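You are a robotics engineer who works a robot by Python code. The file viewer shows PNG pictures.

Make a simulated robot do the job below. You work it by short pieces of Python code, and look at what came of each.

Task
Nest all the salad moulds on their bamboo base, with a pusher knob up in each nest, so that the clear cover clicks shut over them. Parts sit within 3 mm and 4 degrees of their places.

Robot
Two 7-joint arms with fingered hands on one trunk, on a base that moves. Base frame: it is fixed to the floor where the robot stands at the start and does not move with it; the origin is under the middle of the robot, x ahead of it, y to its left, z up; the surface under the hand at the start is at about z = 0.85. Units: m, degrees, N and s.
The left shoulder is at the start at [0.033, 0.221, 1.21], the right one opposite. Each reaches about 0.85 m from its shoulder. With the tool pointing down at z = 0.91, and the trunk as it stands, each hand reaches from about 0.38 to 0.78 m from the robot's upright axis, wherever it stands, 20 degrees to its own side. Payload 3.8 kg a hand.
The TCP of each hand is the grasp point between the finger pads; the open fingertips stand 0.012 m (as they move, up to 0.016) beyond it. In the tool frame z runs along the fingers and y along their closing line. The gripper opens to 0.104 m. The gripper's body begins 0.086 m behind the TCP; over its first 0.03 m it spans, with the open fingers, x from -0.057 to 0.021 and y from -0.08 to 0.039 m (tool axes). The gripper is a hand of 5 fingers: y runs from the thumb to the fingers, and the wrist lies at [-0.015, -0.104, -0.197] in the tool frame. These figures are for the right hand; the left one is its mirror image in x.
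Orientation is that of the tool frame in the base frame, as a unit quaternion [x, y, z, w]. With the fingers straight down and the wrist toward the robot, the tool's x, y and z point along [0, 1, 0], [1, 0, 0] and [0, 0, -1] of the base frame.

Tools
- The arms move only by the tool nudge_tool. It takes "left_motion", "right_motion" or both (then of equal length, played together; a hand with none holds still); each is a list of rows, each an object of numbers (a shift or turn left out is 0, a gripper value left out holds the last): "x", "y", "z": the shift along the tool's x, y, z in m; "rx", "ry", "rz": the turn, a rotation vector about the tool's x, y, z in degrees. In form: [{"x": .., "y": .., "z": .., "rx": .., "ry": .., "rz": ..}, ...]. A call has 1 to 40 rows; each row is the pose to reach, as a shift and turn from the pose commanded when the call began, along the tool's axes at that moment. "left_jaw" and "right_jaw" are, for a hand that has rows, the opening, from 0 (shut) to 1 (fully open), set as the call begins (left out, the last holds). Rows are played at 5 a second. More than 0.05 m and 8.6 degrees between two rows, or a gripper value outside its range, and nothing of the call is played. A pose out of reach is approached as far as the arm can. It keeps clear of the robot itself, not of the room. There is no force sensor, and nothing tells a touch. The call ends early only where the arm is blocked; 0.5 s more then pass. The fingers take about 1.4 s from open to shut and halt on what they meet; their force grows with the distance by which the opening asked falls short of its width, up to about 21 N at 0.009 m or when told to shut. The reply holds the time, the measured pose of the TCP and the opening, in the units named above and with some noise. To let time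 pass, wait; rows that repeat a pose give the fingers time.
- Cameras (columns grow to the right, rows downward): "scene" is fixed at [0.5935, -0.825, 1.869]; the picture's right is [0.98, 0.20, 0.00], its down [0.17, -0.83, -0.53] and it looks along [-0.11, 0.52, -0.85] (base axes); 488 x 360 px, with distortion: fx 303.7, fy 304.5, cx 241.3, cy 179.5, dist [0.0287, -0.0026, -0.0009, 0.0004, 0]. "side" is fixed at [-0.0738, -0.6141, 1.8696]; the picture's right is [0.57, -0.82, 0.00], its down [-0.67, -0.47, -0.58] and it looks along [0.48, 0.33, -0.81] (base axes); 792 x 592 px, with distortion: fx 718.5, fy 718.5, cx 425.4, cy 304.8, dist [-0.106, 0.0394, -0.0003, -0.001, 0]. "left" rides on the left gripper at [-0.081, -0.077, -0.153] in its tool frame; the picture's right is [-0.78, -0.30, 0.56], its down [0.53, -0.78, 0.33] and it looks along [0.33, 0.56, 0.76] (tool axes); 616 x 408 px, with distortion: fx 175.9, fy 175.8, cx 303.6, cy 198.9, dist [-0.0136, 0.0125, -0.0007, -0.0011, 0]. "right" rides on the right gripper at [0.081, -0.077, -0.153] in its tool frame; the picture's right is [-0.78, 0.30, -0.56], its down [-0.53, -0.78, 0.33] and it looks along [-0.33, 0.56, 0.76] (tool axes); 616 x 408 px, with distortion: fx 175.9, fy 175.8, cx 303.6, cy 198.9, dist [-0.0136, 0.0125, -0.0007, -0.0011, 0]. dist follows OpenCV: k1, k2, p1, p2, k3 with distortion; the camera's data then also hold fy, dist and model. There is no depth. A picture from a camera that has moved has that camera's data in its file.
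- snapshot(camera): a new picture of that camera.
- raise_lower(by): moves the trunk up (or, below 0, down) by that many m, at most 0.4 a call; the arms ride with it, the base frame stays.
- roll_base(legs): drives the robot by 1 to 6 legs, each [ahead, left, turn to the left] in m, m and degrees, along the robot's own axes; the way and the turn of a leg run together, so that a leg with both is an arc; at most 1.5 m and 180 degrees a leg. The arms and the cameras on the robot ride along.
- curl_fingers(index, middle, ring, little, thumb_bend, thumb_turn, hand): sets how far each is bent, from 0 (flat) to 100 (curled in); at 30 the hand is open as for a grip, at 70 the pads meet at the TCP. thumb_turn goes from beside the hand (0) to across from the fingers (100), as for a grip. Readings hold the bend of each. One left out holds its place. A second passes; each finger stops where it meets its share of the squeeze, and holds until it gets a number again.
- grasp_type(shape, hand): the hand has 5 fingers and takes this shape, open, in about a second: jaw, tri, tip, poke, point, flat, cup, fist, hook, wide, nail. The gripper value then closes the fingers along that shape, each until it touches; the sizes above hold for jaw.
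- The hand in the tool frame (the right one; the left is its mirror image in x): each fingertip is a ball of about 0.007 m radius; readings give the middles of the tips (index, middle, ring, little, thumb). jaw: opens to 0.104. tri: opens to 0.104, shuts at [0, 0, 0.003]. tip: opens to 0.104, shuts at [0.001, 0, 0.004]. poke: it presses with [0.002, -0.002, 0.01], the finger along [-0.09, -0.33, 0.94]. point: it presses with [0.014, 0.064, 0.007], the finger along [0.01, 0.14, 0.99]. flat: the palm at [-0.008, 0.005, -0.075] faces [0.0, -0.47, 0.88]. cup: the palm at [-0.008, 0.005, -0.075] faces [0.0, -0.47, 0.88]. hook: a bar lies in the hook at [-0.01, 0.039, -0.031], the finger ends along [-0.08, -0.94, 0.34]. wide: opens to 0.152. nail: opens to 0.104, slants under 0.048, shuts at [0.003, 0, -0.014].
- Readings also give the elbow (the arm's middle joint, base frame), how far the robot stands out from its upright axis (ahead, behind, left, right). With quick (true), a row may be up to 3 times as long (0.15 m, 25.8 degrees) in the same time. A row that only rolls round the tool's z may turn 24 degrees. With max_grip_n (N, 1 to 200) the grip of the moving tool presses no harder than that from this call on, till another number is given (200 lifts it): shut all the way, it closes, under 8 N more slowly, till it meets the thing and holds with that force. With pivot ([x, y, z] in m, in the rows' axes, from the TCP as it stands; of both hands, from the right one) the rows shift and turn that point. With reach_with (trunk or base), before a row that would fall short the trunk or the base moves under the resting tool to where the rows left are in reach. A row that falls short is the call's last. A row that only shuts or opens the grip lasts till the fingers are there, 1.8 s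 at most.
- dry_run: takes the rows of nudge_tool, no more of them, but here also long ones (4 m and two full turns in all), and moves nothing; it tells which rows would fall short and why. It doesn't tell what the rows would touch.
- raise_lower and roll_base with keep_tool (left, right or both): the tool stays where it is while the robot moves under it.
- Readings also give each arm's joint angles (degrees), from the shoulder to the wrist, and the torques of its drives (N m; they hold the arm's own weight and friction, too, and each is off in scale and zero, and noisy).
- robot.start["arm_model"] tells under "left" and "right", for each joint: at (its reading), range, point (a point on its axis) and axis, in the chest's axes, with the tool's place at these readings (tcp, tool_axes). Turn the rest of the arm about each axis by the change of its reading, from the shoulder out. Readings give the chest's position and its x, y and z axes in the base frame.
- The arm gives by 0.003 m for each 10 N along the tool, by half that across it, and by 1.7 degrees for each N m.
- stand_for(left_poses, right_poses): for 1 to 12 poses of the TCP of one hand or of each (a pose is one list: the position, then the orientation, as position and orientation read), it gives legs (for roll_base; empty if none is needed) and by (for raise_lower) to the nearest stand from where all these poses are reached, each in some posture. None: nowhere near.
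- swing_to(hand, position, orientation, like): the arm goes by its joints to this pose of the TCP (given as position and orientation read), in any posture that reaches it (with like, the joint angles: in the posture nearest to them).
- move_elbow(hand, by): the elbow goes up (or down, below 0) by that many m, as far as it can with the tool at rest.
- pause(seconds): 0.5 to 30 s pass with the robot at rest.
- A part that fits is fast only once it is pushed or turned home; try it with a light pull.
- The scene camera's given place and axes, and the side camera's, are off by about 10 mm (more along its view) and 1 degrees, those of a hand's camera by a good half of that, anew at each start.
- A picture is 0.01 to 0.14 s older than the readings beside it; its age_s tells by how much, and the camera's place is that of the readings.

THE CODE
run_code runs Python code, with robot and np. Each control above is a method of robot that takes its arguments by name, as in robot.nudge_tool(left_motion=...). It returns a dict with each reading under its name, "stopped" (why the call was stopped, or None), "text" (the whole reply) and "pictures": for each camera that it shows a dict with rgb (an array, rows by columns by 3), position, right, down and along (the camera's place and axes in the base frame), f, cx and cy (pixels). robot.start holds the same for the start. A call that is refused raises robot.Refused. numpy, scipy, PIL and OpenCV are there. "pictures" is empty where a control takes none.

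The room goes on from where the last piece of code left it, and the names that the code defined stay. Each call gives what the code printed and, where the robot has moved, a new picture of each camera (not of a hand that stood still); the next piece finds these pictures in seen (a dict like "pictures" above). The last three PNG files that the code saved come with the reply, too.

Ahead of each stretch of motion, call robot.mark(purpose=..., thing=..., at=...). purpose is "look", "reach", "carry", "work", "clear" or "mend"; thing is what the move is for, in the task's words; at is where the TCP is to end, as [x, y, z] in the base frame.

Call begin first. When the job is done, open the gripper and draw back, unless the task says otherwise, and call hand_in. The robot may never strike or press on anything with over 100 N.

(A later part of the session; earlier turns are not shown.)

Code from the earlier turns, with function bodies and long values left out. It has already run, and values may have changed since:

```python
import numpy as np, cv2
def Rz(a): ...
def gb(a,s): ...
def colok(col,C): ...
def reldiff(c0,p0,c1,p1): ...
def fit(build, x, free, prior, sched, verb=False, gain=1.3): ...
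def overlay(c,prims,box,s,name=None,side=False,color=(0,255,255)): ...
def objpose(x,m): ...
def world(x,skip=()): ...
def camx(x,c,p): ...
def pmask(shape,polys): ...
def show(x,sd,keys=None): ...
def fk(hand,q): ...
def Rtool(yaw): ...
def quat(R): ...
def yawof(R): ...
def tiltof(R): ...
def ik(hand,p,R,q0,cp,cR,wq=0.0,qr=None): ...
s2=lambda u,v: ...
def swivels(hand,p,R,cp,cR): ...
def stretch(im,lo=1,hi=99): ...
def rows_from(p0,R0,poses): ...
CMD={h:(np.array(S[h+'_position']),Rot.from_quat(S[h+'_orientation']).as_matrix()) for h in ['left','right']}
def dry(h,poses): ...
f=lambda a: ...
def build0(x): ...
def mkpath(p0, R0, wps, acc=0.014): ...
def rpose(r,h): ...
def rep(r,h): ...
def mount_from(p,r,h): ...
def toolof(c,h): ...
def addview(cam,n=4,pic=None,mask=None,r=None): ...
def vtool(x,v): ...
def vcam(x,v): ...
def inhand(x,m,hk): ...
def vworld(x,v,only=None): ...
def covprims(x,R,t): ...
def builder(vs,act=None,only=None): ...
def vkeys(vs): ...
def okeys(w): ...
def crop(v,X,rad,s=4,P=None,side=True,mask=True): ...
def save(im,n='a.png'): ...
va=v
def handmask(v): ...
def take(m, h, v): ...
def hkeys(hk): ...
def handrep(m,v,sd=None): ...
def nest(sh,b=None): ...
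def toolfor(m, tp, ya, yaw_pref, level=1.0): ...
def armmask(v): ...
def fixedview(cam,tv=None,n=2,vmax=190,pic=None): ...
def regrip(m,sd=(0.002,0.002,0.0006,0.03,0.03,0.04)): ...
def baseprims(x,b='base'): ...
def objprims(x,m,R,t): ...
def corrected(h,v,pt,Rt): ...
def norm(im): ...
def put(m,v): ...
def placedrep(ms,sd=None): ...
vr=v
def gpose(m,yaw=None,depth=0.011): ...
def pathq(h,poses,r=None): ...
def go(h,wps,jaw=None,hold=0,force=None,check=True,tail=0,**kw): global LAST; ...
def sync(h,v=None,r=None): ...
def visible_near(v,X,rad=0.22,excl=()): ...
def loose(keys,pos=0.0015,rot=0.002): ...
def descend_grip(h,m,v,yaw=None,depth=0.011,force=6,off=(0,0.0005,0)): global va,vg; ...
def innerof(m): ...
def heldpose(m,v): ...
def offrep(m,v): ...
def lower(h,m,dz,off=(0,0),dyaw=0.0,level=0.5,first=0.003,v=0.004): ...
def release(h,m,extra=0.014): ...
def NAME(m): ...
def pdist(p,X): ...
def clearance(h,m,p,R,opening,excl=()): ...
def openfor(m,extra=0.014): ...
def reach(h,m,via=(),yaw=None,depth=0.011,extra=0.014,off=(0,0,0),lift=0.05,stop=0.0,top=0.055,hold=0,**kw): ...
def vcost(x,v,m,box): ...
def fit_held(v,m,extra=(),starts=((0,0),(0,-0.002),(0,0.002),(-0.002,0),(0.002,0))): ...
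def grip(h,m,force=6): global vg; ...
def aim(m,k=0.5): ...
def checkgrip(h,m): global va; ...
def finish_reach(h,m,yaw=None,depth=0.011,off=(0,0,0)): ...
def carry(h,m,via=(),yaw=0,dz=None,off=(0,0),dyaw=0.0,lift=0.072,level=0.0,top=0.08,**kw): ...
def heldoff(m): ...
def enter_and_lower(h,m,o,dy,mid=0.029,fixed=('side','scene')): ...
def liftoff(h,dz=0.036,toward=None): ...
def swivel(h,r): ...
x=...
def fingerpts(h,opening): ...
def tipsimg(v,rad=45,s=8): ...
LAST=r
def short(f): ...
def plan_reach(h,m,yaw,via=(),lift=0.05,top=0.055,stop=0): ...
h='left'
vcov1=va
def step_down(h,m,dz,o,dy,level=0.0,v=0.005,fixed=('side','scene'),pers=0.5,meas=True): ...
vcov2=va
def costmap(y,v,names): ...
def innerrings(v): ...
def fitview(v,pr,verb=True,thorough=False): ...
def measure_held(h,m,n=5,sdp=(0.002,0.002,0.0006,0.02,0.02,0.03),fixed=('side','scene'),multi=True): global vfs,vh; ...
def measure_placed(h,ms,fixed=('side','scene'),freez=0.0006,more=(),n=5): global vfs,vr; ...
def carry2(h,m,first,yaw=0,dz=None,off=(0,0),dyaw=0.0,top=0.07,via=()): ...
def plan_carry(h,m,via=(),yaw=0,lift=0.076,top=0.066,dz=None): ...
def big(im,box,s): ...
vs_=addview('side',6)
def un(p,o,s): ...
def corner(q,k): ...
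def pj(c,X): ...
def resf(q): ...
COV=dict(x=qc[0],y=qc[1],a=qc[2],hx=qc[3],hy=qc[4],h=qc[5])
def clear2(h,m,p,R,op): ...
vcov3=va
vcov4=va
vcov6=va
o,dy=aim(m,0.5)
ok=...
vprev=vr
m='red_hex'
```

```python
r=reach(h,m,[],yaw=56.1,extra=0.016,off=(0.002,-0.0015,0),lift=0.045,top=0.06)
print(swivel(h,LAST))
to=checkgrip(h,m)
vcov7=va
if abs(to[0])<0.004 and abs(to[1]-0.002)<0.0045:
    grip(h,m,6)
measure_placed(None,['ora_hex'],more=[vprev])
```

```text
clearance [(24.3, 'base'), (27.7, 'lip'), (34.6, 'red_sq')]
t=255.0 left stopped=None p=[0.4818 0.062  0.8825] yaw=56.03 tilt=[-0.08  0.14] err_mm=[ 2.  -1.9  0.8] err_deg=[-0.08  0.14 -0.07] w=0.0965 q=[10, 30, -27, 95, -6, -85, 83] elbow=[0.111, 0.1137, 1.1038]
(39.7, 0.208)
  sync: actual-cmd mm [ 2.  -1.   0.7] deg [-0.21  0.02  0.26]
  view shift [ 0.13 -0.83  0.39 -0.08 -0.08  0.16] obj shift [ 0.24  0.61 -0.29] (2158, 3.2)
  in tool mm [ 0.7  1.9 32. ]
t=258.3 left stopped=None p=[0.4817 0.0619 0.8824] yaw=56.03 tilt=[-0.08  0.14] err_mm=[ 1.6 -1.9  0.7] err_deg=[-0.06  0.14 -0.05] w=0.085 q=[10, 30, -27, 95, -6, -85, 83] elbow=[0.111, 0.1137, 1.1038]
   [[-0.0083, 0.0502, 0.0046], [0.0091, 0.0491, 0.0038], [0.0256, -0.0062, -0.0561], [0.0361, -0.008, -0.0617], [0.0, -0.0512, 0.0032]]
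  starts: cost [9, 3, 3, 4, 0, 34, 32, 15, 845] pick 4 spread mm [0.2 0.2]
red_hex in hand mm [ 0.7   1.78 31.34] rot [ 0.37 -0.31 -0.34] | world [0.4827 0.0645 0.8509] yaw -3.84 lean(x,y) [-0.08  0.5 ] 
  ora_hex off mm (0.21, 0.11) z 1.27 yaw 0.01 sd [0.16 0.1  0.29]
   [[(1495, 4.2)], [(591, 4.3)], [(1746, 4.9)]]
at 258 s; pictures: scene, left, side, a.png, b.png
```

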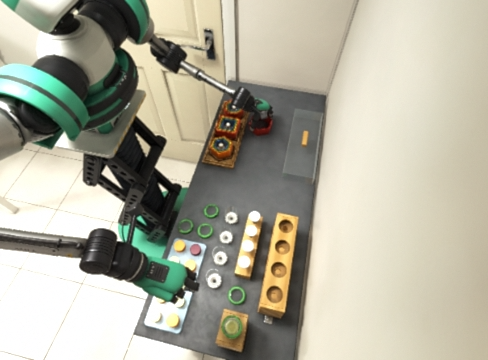

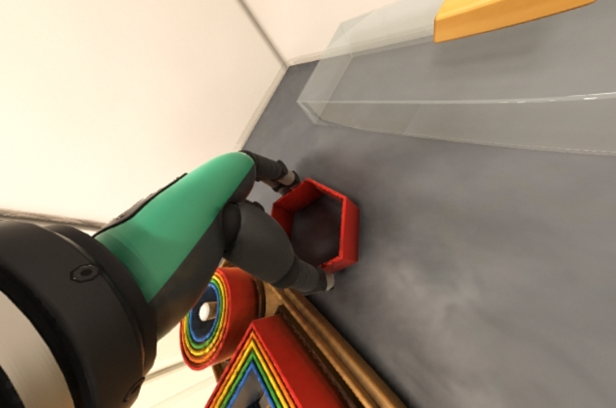

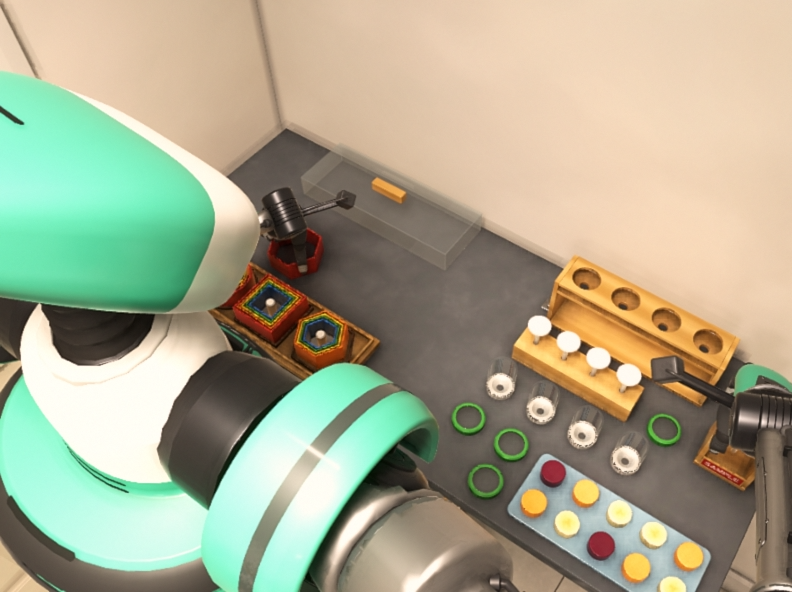

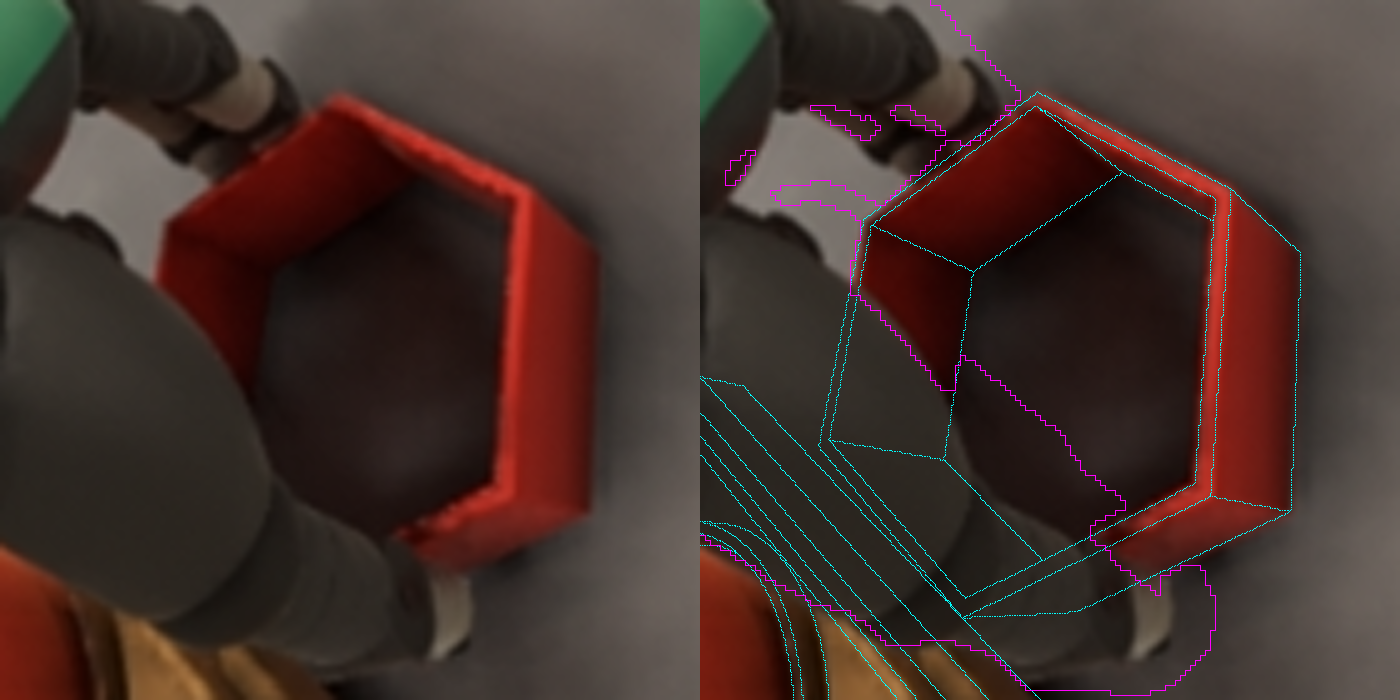

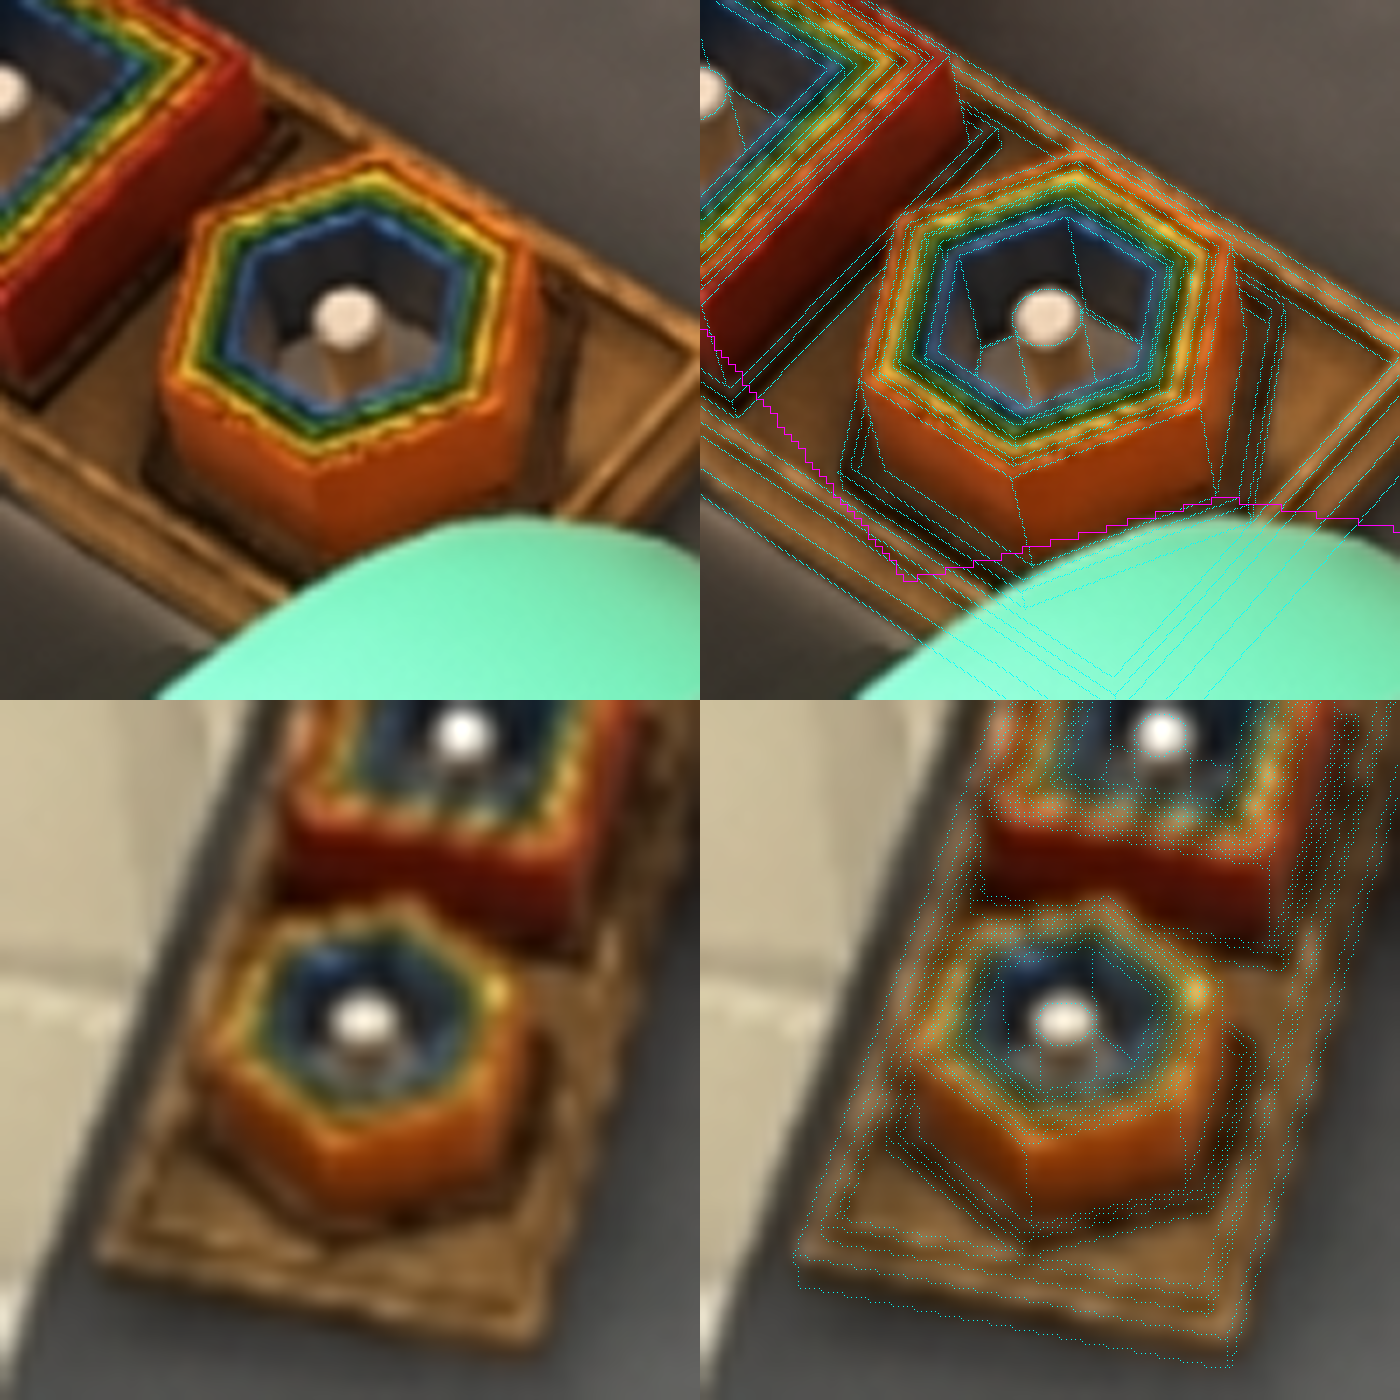

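```python
o,dy=aim(m,0.5); print(o,dy)
r=carry(h,m,[],yaw=0,off=(o[0]+0.0013,o[1]-0.0003),dyaw=dy-0.1,lift=0.08,top=0.072)
print(swivel(h,LAST))
measure_held(h,m)
```

```text
(np.float64(0.00010656804662995123), np.float64(5.39280978237508e-05)) 0.0037092632258924133
  to [ 0.3519 -0.1063  0.9434] -0.67
t=261.9 left stopped=None p=[ 0.354  -0.106   0.9447] yaw=-0.65 tilt=[ 0.16 -0.  ] err_mm=[2.1 0.3 1.3] err_deg=[ 0.16 -0.    0.03] w=0.0827 q=[-3, 45, -42, 132, -1, -75, 57] elbow=[0.0514, 0.1732, 1.1353]
(43.2, 0.269)
  view starts cost [25, 0] pick 1 xy mm [(-1.9, -0.2), (-1.9, -0.2)]
  starts: cost [0, 18, 0, 17, 8, 130, 1, 14, 51] pick 2 spread mm [0.3 0.2]
red_hex in hand mm [ 0.58  2.31 30.93] rot [ 0.44 -0.08 -0.45] | world [ 0.3542 -0.1053  0.9131] yaw -60.74 lean(x,y) [ 0.04 -0.22] sd [0.28 0.31 0.37 0.28 0.36 0.23]
  bottom off nest mm [ 1.84  0.06 45.76] yaw 0.07 lean [ 0.04 -0.22]
  sync: actual-cmd mm [-0.2  0.3  0.5] deg [ 0.2  -0.21  0.06]
at 262 s; pictures: scene, left, side, a.png
```

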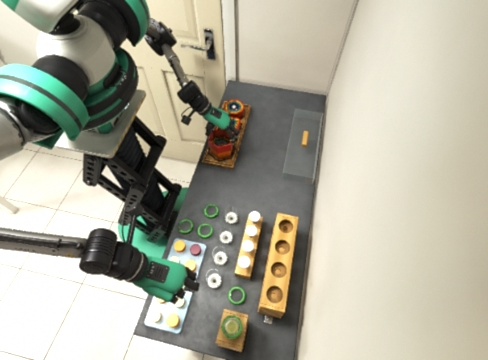

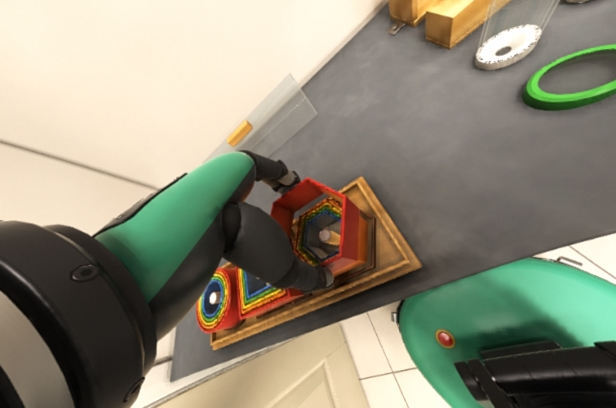

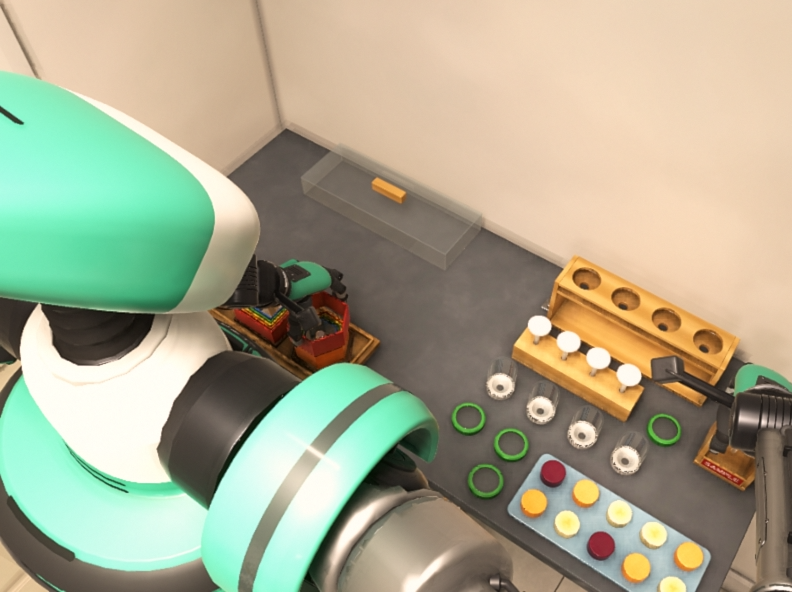

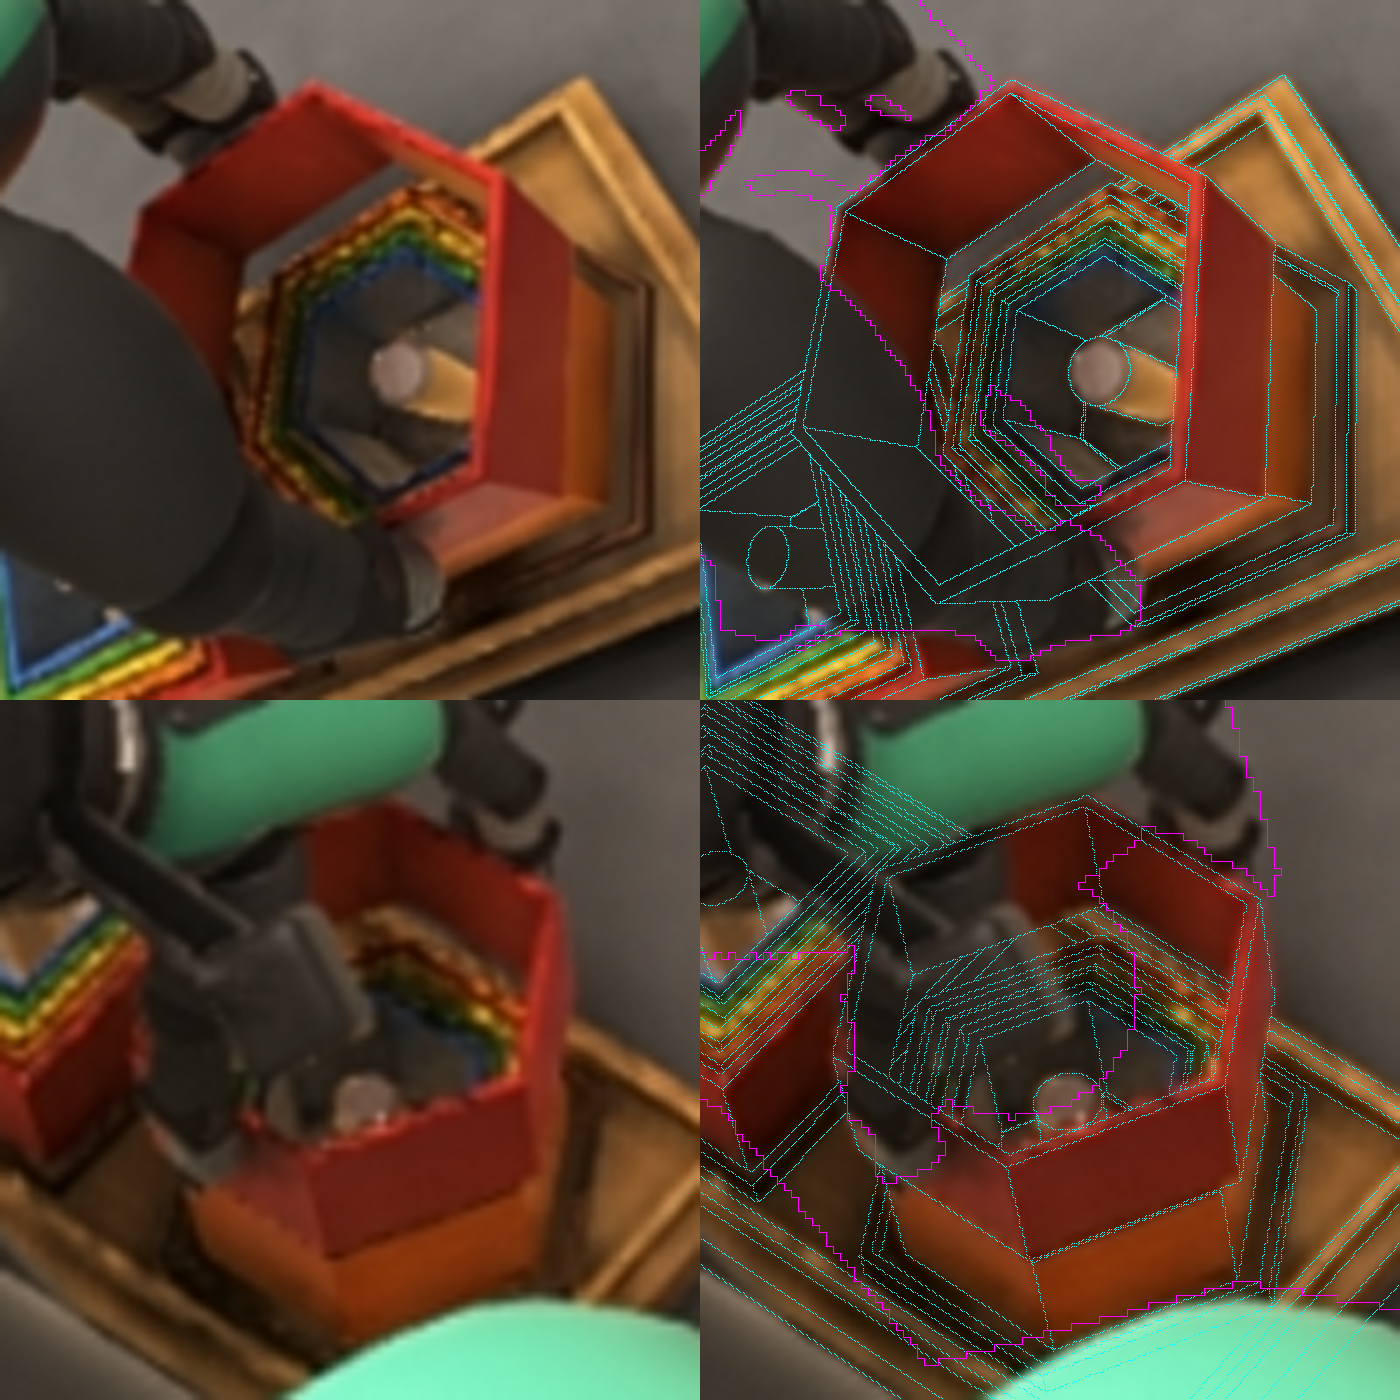

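```python
ok=step_down(h,m,0.020,(o[0]-0.0002,o[1]+0.0001),0,pers=0.6,v=0.006)
d=heldoff(m)
if ok and np.hypot(d[0],d[1])<0.0015: ok=step_down(h,m,0.0,(0,0),0,v=0.004,pers=0.6)
```

```text
residual [-0.23  0.26  0.55] usual [-0.29  0.33  0.14]
  move mm [ -1.91   0.07 -25.76] deg [ 0.   -0.   -0.07]
t=263.3 left stopped=None p=[ 0.3515 -0.1066  0.9169] yaw=-0.65 tilt=[ 0.16 -0.  ] err_mm=[ 1.4 -0.4 -0.8] err_deg=[ 0.16 -0.01  0.1 ] w=0.0827 q=[-4, 44, -43, 128, -4, -71, 58] elbow=[0.0463, 0.167, 1.1326]
  view starts cost [0, 72] pick 0 xy mm [(-2.4, 1.3), (-2.3, 1.3)]
red_hex in hand mm [ 0.49  2.14 30.73] rot [ 0.15 -0.06 -0.41] | world [ 0.3517 -0.1051  0.8865] yaw -60.74 lean(x,y) [-0.19 -0.2 ] sd [0.3  0.32 0.42 0.33 0.4  0.24]
  bottom off nest mm [-0.62  0.27 19.22] yaw 0.08 lean [-0.19 -0.2 ]
  sync: actual-cmd mm [-0.5  0.5 -0.4] deg [ 0.15 -0.15  0.17]
free [-0.62  0.27 19.22]
  residual [-0.53  0.5  -0.39] usual [-0.25  0.34  0.17]
  move mm [  0.5   -0.2  -19.22] deg [-0.   -0.   -0.08]
t=264.7 left stopped=None p=[ 0.3522 -0.1065  0.8969] yaw=-0.65 tilt=[ 0.16 -0.  ] err_mm=[ 1.7 -0.1 -1.5] err_deg=[ 0.15 -0.01  0.18] w=0.0827 q=[-4, 43, -44, 125, -5, -68, 60] elbow=[0.0449, 0.1665, 1.1312]
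  view starts cost [0, 114] pick 0 xy mm [(-3.1, 0.3), (-2.8, 0.3)]
red_hex in hand mm [ 0.71  2.3  30.77] rot [ 0.54 -0.27 -0.18] | world [ 0.3531 -0.1054  0.8676] yaw -60.97 lean(x,y) [ 0.08 -0.07] sd [0.36 0.5  0.62 0.43 0.47 0.29]
  bottom off nest mm [0.81 0.04 0.32] yaw -0.15 lean [ 0.08 -0.07]
  sync: actual-cmd mm [ 0.1  0.2 -0.1] deg [ 0.21 -0.26  0.24]
free [0.81 0.04 0.32]
at 265 s; pictures: scene, left, side, a.png
```

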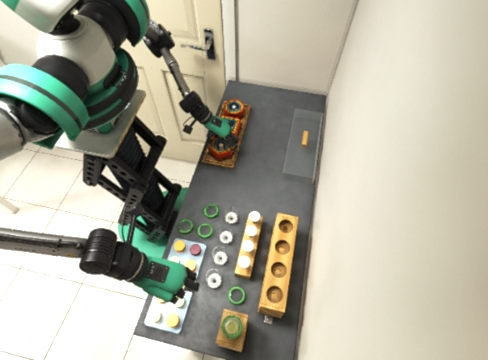

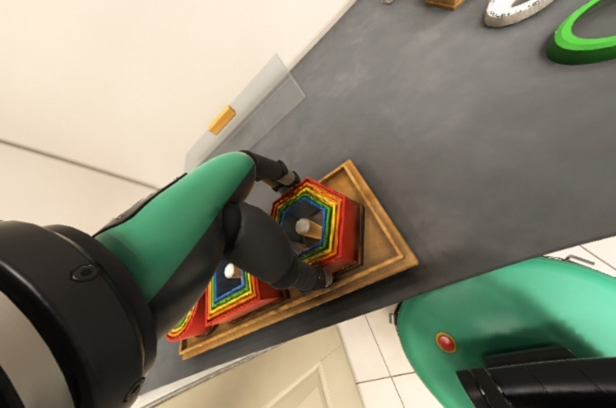

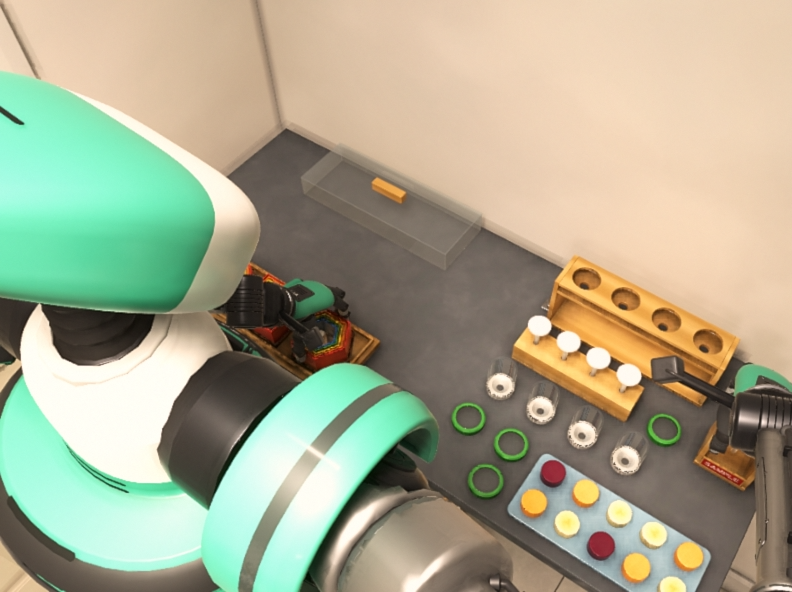

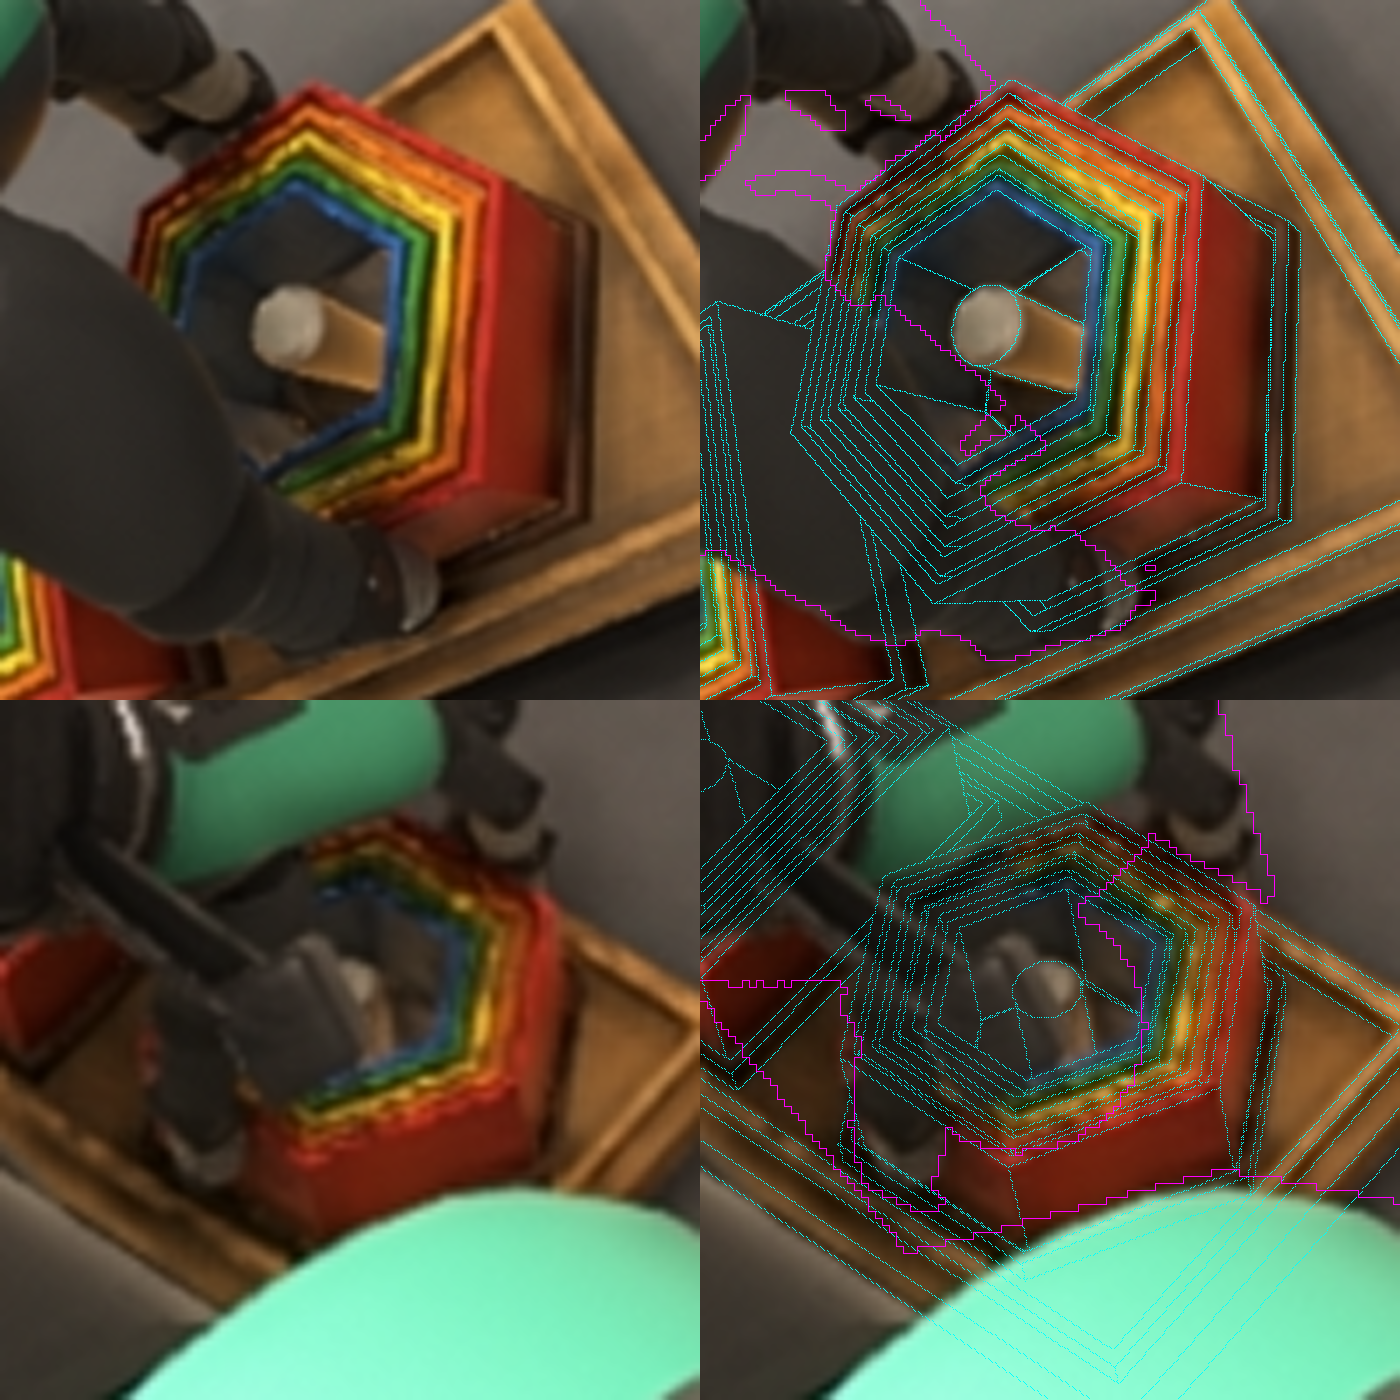

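```python
release(h,m)
measure_placed(h,[m])
sync(h,vr); vprev=vr
print(LAST['left_fingertips'])
pg=np.array([COV['x'],COV['y'],x['zt']+COV['h']+0.0125]); Rg=Rtool(np.degrees(COV['a']))
p,R=CMD[h]; N=np.array([x['base.x'],x['base.y']])
P=mkpath(p,R,[(p+[0,0,0.04],R,0.022,0.01),(pg+[0,0,0.045],Rg,0.047,0.018),(pg,Rg,0.015,0)])
P+=mkpath(pg,Rg,[(pg+[0,0,0.078],Rg,0.02,0.018),(np.r_[N,pg[2]+0.078],Rg,0.04,0.008),(np.r_[N,pg[2]+0.015],Rg,0.015,0)])
print(len(P)); print(np.round(pathq(h,P),2))
print({k:round(float(v),5) for k,v in x.items() if k.startswith('base')}); print(short(baseprims))
```

```text
t=269.9 left stopped=None p=[ 0.3522 -0.1066  0.8968] yaw=-0.65 tilt=[ 0.16 -0.  ] err_mm=[ 1.7 -0.2 -1.6] err_deg=[ 0.14 -0.01  0.17] w=0.0958 q=[-4, 43, -44, 125, -5, -68, 60] elbow=[0.0449, 0.1665, 1.1312]
  view starts cost [0, 62] pick 0 xy mm [(-3.2, 0.3), (-2.9, 0.3)]
  red_hex off mm (0.69, -0.12) z 1.22 yaw -0.51 sd [0.25 0.13 0.4 ]
   [[(1345, 4.4)], [(579, 6.3)], [(137, 4.6)]]
  sync: actual-cmd mm [ 0.2  0.1 -0.3] deg [ 0.19 -0.24  0.2 ]
[[-0.0083, 0.0579, 0.0031], [0.008, 0.0578, 0.003], [0.0248, -0.0072, -0.0558], [0.0361, -0.0083, -0.0618], [0.0004, -0.0591, 0.0018]]
30
[[ -4.18  44.08 -43.88 126.51  -4.71 -68.85  59.64   0.     0.04   0.17   1.13]
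 [ -3.57  44.92 -42.89 129.8   -2.86 -71.84  58.84   0.     0.05   0.17   1.14]
 [ -0.45  44.84 -41.1  128.86   1.49 -72.56  56.53   0.     0.06   0.17   1.14]
 [  4.75  43.63 -39.34 123.21   7.06 -70.8   52.69   0.     0.08   0.17   1.14]
 [ 10.72  41.78 -38.18 115.89  12.36 -68.76  48.11   0.     0.11   0.16   1.14]
 [ 16.87  39.44 -37.69 107.53  16.83 -66.57  43.23   0.     0.13   0.15   1.14]
 [ 23.23  36.59 -37.66  98.04  20.66 -64.15  38.05   0.     0.16   0.14   1.14]
 [ 29.9   33.18 -37.94  87.15  24.04 -61.34  32.47   0.     0.19   0.13   1.15]
 [ 37.02  29.08 -38.37  74.47  27.18 -57.92  26.32   0.     0.22   0.11   1.16]
 [ 43.18  25.01 -38.76  62.19  29.65 -54.24  20.71   0.     0.24   0.09   1.17]
 [ 44.61  22.55 -39.23  55.23  30.05 -50.19  18.46   0.     0.25   0.08   1.18]
 [ 44.56  21.41 -39.53  52.18  29.93 -47.74  17.81   0.01   0.25   0.07   1.17]
 [ 44.61  20.67 -39.7   50.2   29.92 -46.23  17.34   0.     0.25   0.07   1.17]
 [ 44.56  21.4  -39.53  52.15  29.93 -47.72  17.8    0.     0.25   0.07   1.17]
 [ 44.65  22.82 -39.15  55.96  30.09 -50.8   18.6    0.01   0.25   0.08   1.18]
 [ 44.99  24.08 -38.73  59.36  30.41 -53.82  19.22   0.01   0.25   0.08   1.18]
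 [ 45.24  25.44 -38.25  63.    30.79 -56.93  19.92   0.01   0.25   0.09   1.18]
 [ 40.71  30.07 -37.33  74.1   30.43 -60.98  23.62   0.     0.23   0.11   1.17]
 [ 34.14  35.45 -36.14  85.99  29.73 -63.56  28.13   0.     0.2    0.14   1.16]
 [ 27.72  40.55 -34.7   96.37  29.05 -65.2   32.38   0.     0.17   0.16   1.16]
 [ 21.21  45.57 -33.02 105.71  28.25 -66.04  36.63   0.     0.14   0.18   1.16]
 [ 14.38  50.7  -31.04 114.24  27.19 -66.09  41.1    0.     0.11   0.2    1.17]
 [  6.97  56.12 -28.7  122.11  25.65 -65.36  46.03   0.     0.09   0.22   1.19]
 [ -1.36  62.07 -25.83 129.41  23.34 -63.81  51.84   0.     0.06   0.23   1.21]
 [-10.73  68.67 -22.32 135.89  19.93 -61.56  58.93   0.     0.04   0.25   1.24]
 [-16.48  71.38 -21.28 137.86  15.81 -59.42  63.3    0.01   0.04   0.25   1.25]
 [-16.52  69.16 -23.08 135.76  13.39 -58.25  62.66   0.     0.03   0.25   1.24]
 [-16.44  67.09 -24.68 133.61  11.31 -57.05  62.05   0.     0.03   0.24   1.23]
 [-16.32  65.1  -26.14 131.37   9.37 -55.76  61.53   0.     0.03   0.24   1.22]
 [-16.24  63.95 -26.95 130.01   8.28 -54.97  61.25   0.     0.03   0.24   1.22]]
{'base.x': 0.35379, 'base.y': -0.00224, 'base.a': -0.01418}

 x 'by' <B_SUBSCR > 0.171 <B_OP /> ->k Rz + NULL x, b '.a' <B_OP +> <B_SUBSCR > <CALL 1> ->R np array + NULL|self x, b '.x' <B_OP +> <B_SUBSCR > x, b '.y' <B_OP +> <B_SUBSCR > x 'zt' <B_SUBSCR > <LIST 3> <CALL 1> ->t, t 0 0 x 'bh' <B_SUBSCR > <LIST 3> <B_OP +> ->T 
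 prim + NULL 'base' 4 R, t x 'bx' <B_SUBSCR > x 'by' <B_SUBSCR > <TUPLE 2> 0 x 'bh' <B_SUBSCR > 'wood' 0 <CALL 9> prim + NULL 'lip' 4 R, T x 'lx' <B_SUBSCR > x 'ly' <B_SUBSCR > <TUPLE 2> x 'lx' <B_SUBSCR > k, x 'lw' <B_SUBSCR > <B_OP *> <B_OP -> x 'ly' <B_SUBSCR > k, x 'lw' <B_SUBSCR > <B_OP *> <B_OP -> <TUPLE 2> k, x 'lh' <B_SUBSCR > <B_OP *> 'wood' 1 <CALL 9> <LIST 2> ->P 
 SH items + NULL|self <CALL 0> <GET_ITER > <FOR_ITER to L2> <UNPACK_SEQUENCE 2> ->sh, n P append + NULL|self prim + NULL 'rib_' sh <B_OP +> n, R T, R None None <SLICE 2> 1 <TUPLE 2> <B_SUBSCR > x 'y_' sh <B_OP +> <B_SUBSCR > <B_OP *> <B_OP +> R None None <SLICE 2> 0 <TUPLE 2> <B_SUBSCR > x get + NULL|self 'x_' sh <B_OP +> 0 <CALL 2> <B_OP *> <B_OP +> x 'ra' <B_SUBSCR > k, x 'rw' <B_SUBSCR > <B_OP *> <B_OP +> x 'ra' <B_SUBSCR > k, x 'rh' <B_SUBSCR > <B_OP *> 'rib' 1 <CALL 9> <CALL 1> <JUMP_BACKWARD to L1> <END_FOR > 
 P <RETURN_VALUE >
at 275 s; pictures: scene, left, side, b.png
```

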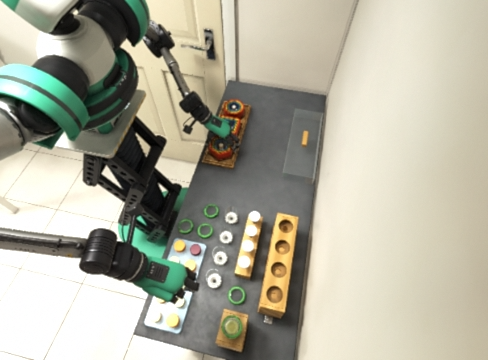

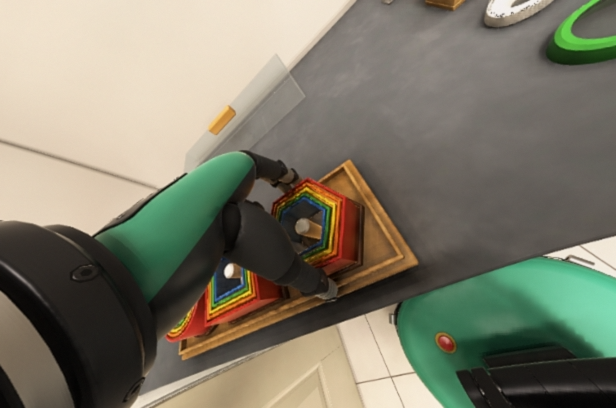

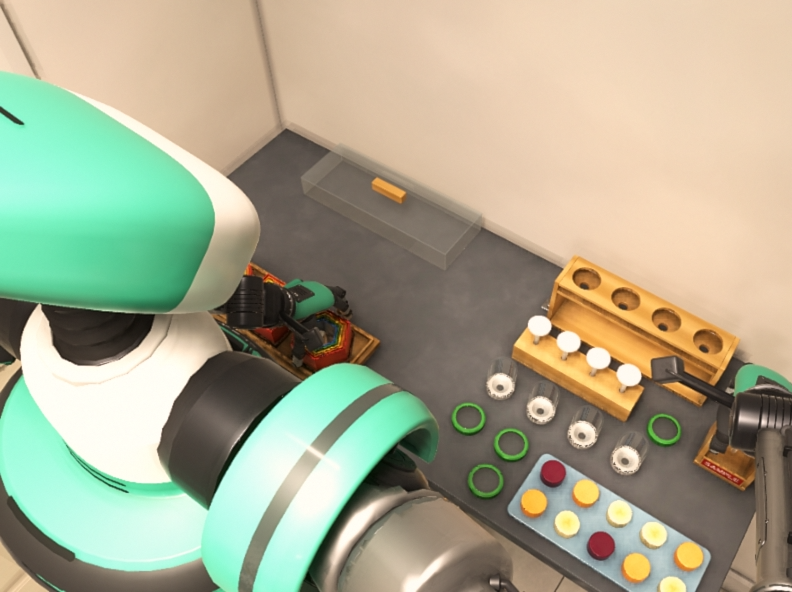

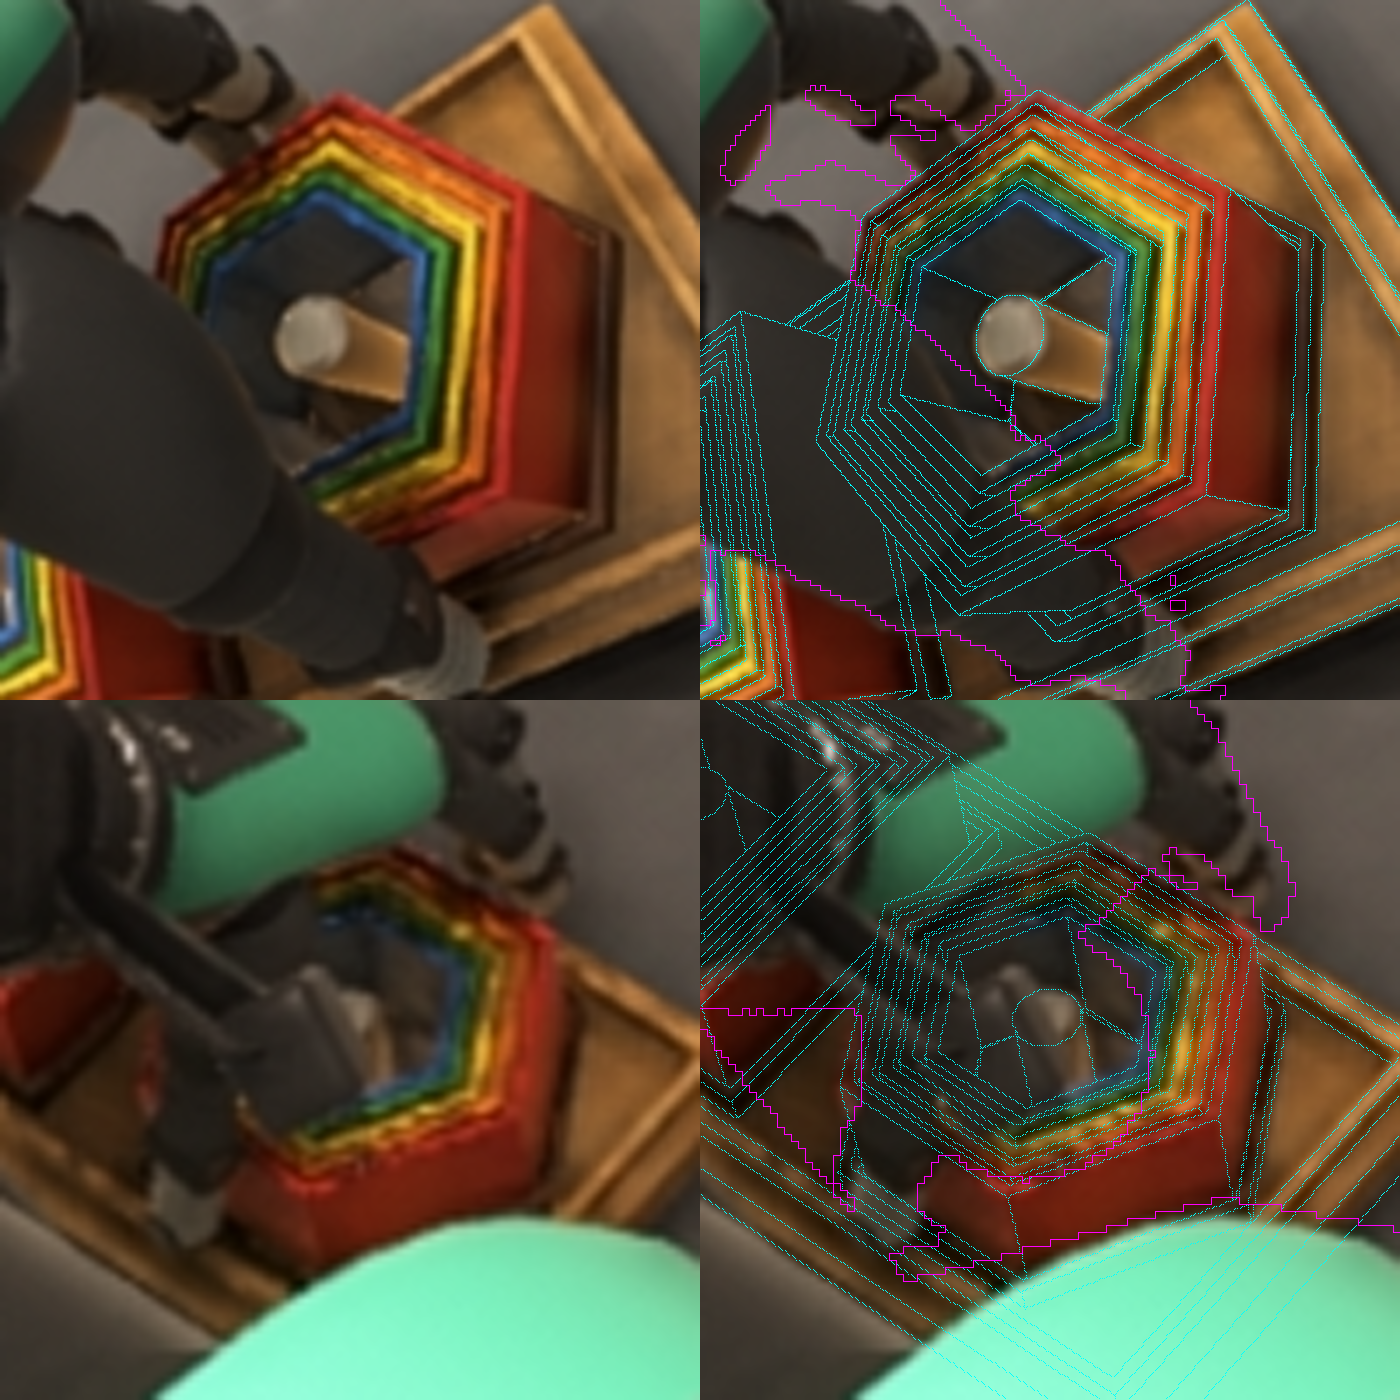

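```python
from scipy.ndimage import map_coordinates,gaussian_filter1d
def cov_edges(R,t,a,b,H):
    C=lambda sx,sy,sz: t+R@np.array([sx*a,sy*b,sz*H])
    E={}
    for sz,nz in ((0,'bot'),(1,'top')):
        E[nz+'-x']=(C(-1,-1,sz),C(-1,1,sz),R@[-1,0,0],R@[0,0,2*sz-1]); E[nz+'+x']=(C(1,-1,sz),C(1,1,sz),R@[1,0,0],R@[0,0,2*sz-1])
        E[nz+'-y']=(C(-1,-1,sz),C(1,-1,sz),R@[0,-1,0],R@[0,0,2*sz-1]); E[nz+'+y']=(C(-1,1,sz),C(1,1,sz),R@[0,1,0],R@[0,0,2*sz-1])
    for sx in (-1,1):
        for sy in (-1,1):
            E['ver%+d%+d'%(sx,sy)]=(C(sx,sy,0),C(sx,sy,1),R@[sx,0,0],R@[0,sy,0])
    return E
def campos(c): return np.asarray(c.t,float)
def silh(c,E):
    o=campos(c)
    return [k for k,(A,B,n1,n2) in E.items() if (n1@(o-A)>0)!=(n2@(o-A)>0)]
def edgepts(c,A,B,cen,mask=None,step=1.0):
    s=np.linspace(0,1,600); X=A+(B-A)*s[:,None]
    Xc=(X-campos(c))@c.R; 
    if (Xc[:,2]>0.01).sum()<5: return None
    ok=(Xc[:,2]>0.01)&(np.hypot(Xc[:,0],Xc[:,1])<2.3*Xc[:,2])
    U=pj(c,X); Hh,Ww=c.rgb.shape[:2]
    ok&=(U[:,0]>7)&(U[:,0]<Ww-8)&(U[:,1]>7)&(U[:,1]<Hh-8)
    if ok.sum()<5: return None
    s=s[ok];U=U[ok]; L=np.r_[0,np.cumsum(np.linalg.norm(np.diff(U,axis=0),axis=1))]
    if L[-1]<12: return None
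    l=np.arange(3,L[-1]-3,step); s=np.interp(l,L,s); X=A+(B-A)*s[:,None]; U=pj(c,X)
    T=np.gradient(U,axis=0); T/=np.linalg.norm(T,axis=1)[:,None]; Nn=np.c_[T[:,1],-T[:,0]]
    Ui=pj(c,X+0.02*(cen-X)); 
    if np.median(((Ui-U)*Nn).sum(1))>0: Nn=-Nn
    return s,U,Nn
DD=np.arange(-8,8.01,0.25)
def strip(c,U,Nn):
    im=np.asarray(c.rgb,np.float32)
    Q=U[None]+DD[:,None,None]*Nn[None]
    return np.stack([map_coordinates(im[...,i],[Q[...,1],Q[...,0]],order=3,mode='nearest') for i in range(3)],-1)
def showstrips(items,W=1300):
    rows=[]
    for lab,S_ in items:
        S_=gaussian_filter1d(S_,2.0,axis=1)
        mu=S_.mean(0,keepdims=True); sd=gaussian_filter1d(S_.mean(-1).std(0),10)[None,:,None]+2
        im=(128+(S_-mu)/sd*50).clip(0,255).astype(np.uint8)
        w=min(W,S_.shape[1]*4); im=cv2.resize(im,(w,S_.shape[0]),interpolation=cv2.INTER_AREA if w<S_.shape[1] else cv2.INTER_LINEAR)
        row=np.zeros((im.shape[0]+3,W+150,3),np.uint8); row[:im.shape[0],150:150+w]=im
        row[len(DD)//2,150:150+w:6]=(255,0,0); cv2.putText(row,lab,(2,35),cv2.FONT_HERSHEY_SIMPLEX,0.45,(255,255,0),1)
        rows.append(row)
    return np.vstack(rows)
c=vcam(x,vcov1); print(campos(c),c.R)
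CV={'side':vs_,'c1':vcov1,'c2':vcov2,'c3':vcov3,'c4':vcov4,'c6':vcov6,'c7':vcov7,'rel':vprev}
Rc_=Rz(COV['a']); tc=np.array([COV['x'],COV['y'],x['zt']]); E=cov_edges(Rc_,tc,COV['hx'],COV['hy'],COV['h']); cen=tc+[0,0,0.023]
items=[]
for n,v in CV.items():
    c=vcam(x,v)
    for k in silh(c,E):
        e=edgepts(c,E[k][0],E[k][1],cen)
        if e is not None and len(e[0])>20: items.append((n+' '+k,strip(c,e[1],e[2])))
print(len(items))
save(showstrips(items[:18]),'a.png'); save(showstrips(items[18:]),'b.png')
```

```text
[ 0.6228 -0.1358  1.022 ] [[ 0.6974 -0.6843 -0.2129]
 [-0.4513 -0.6501  0.6113]
 [-0.5567 -0.3303 -0.7623]]
32
at 275 s; pictures: a.png, b.png
```

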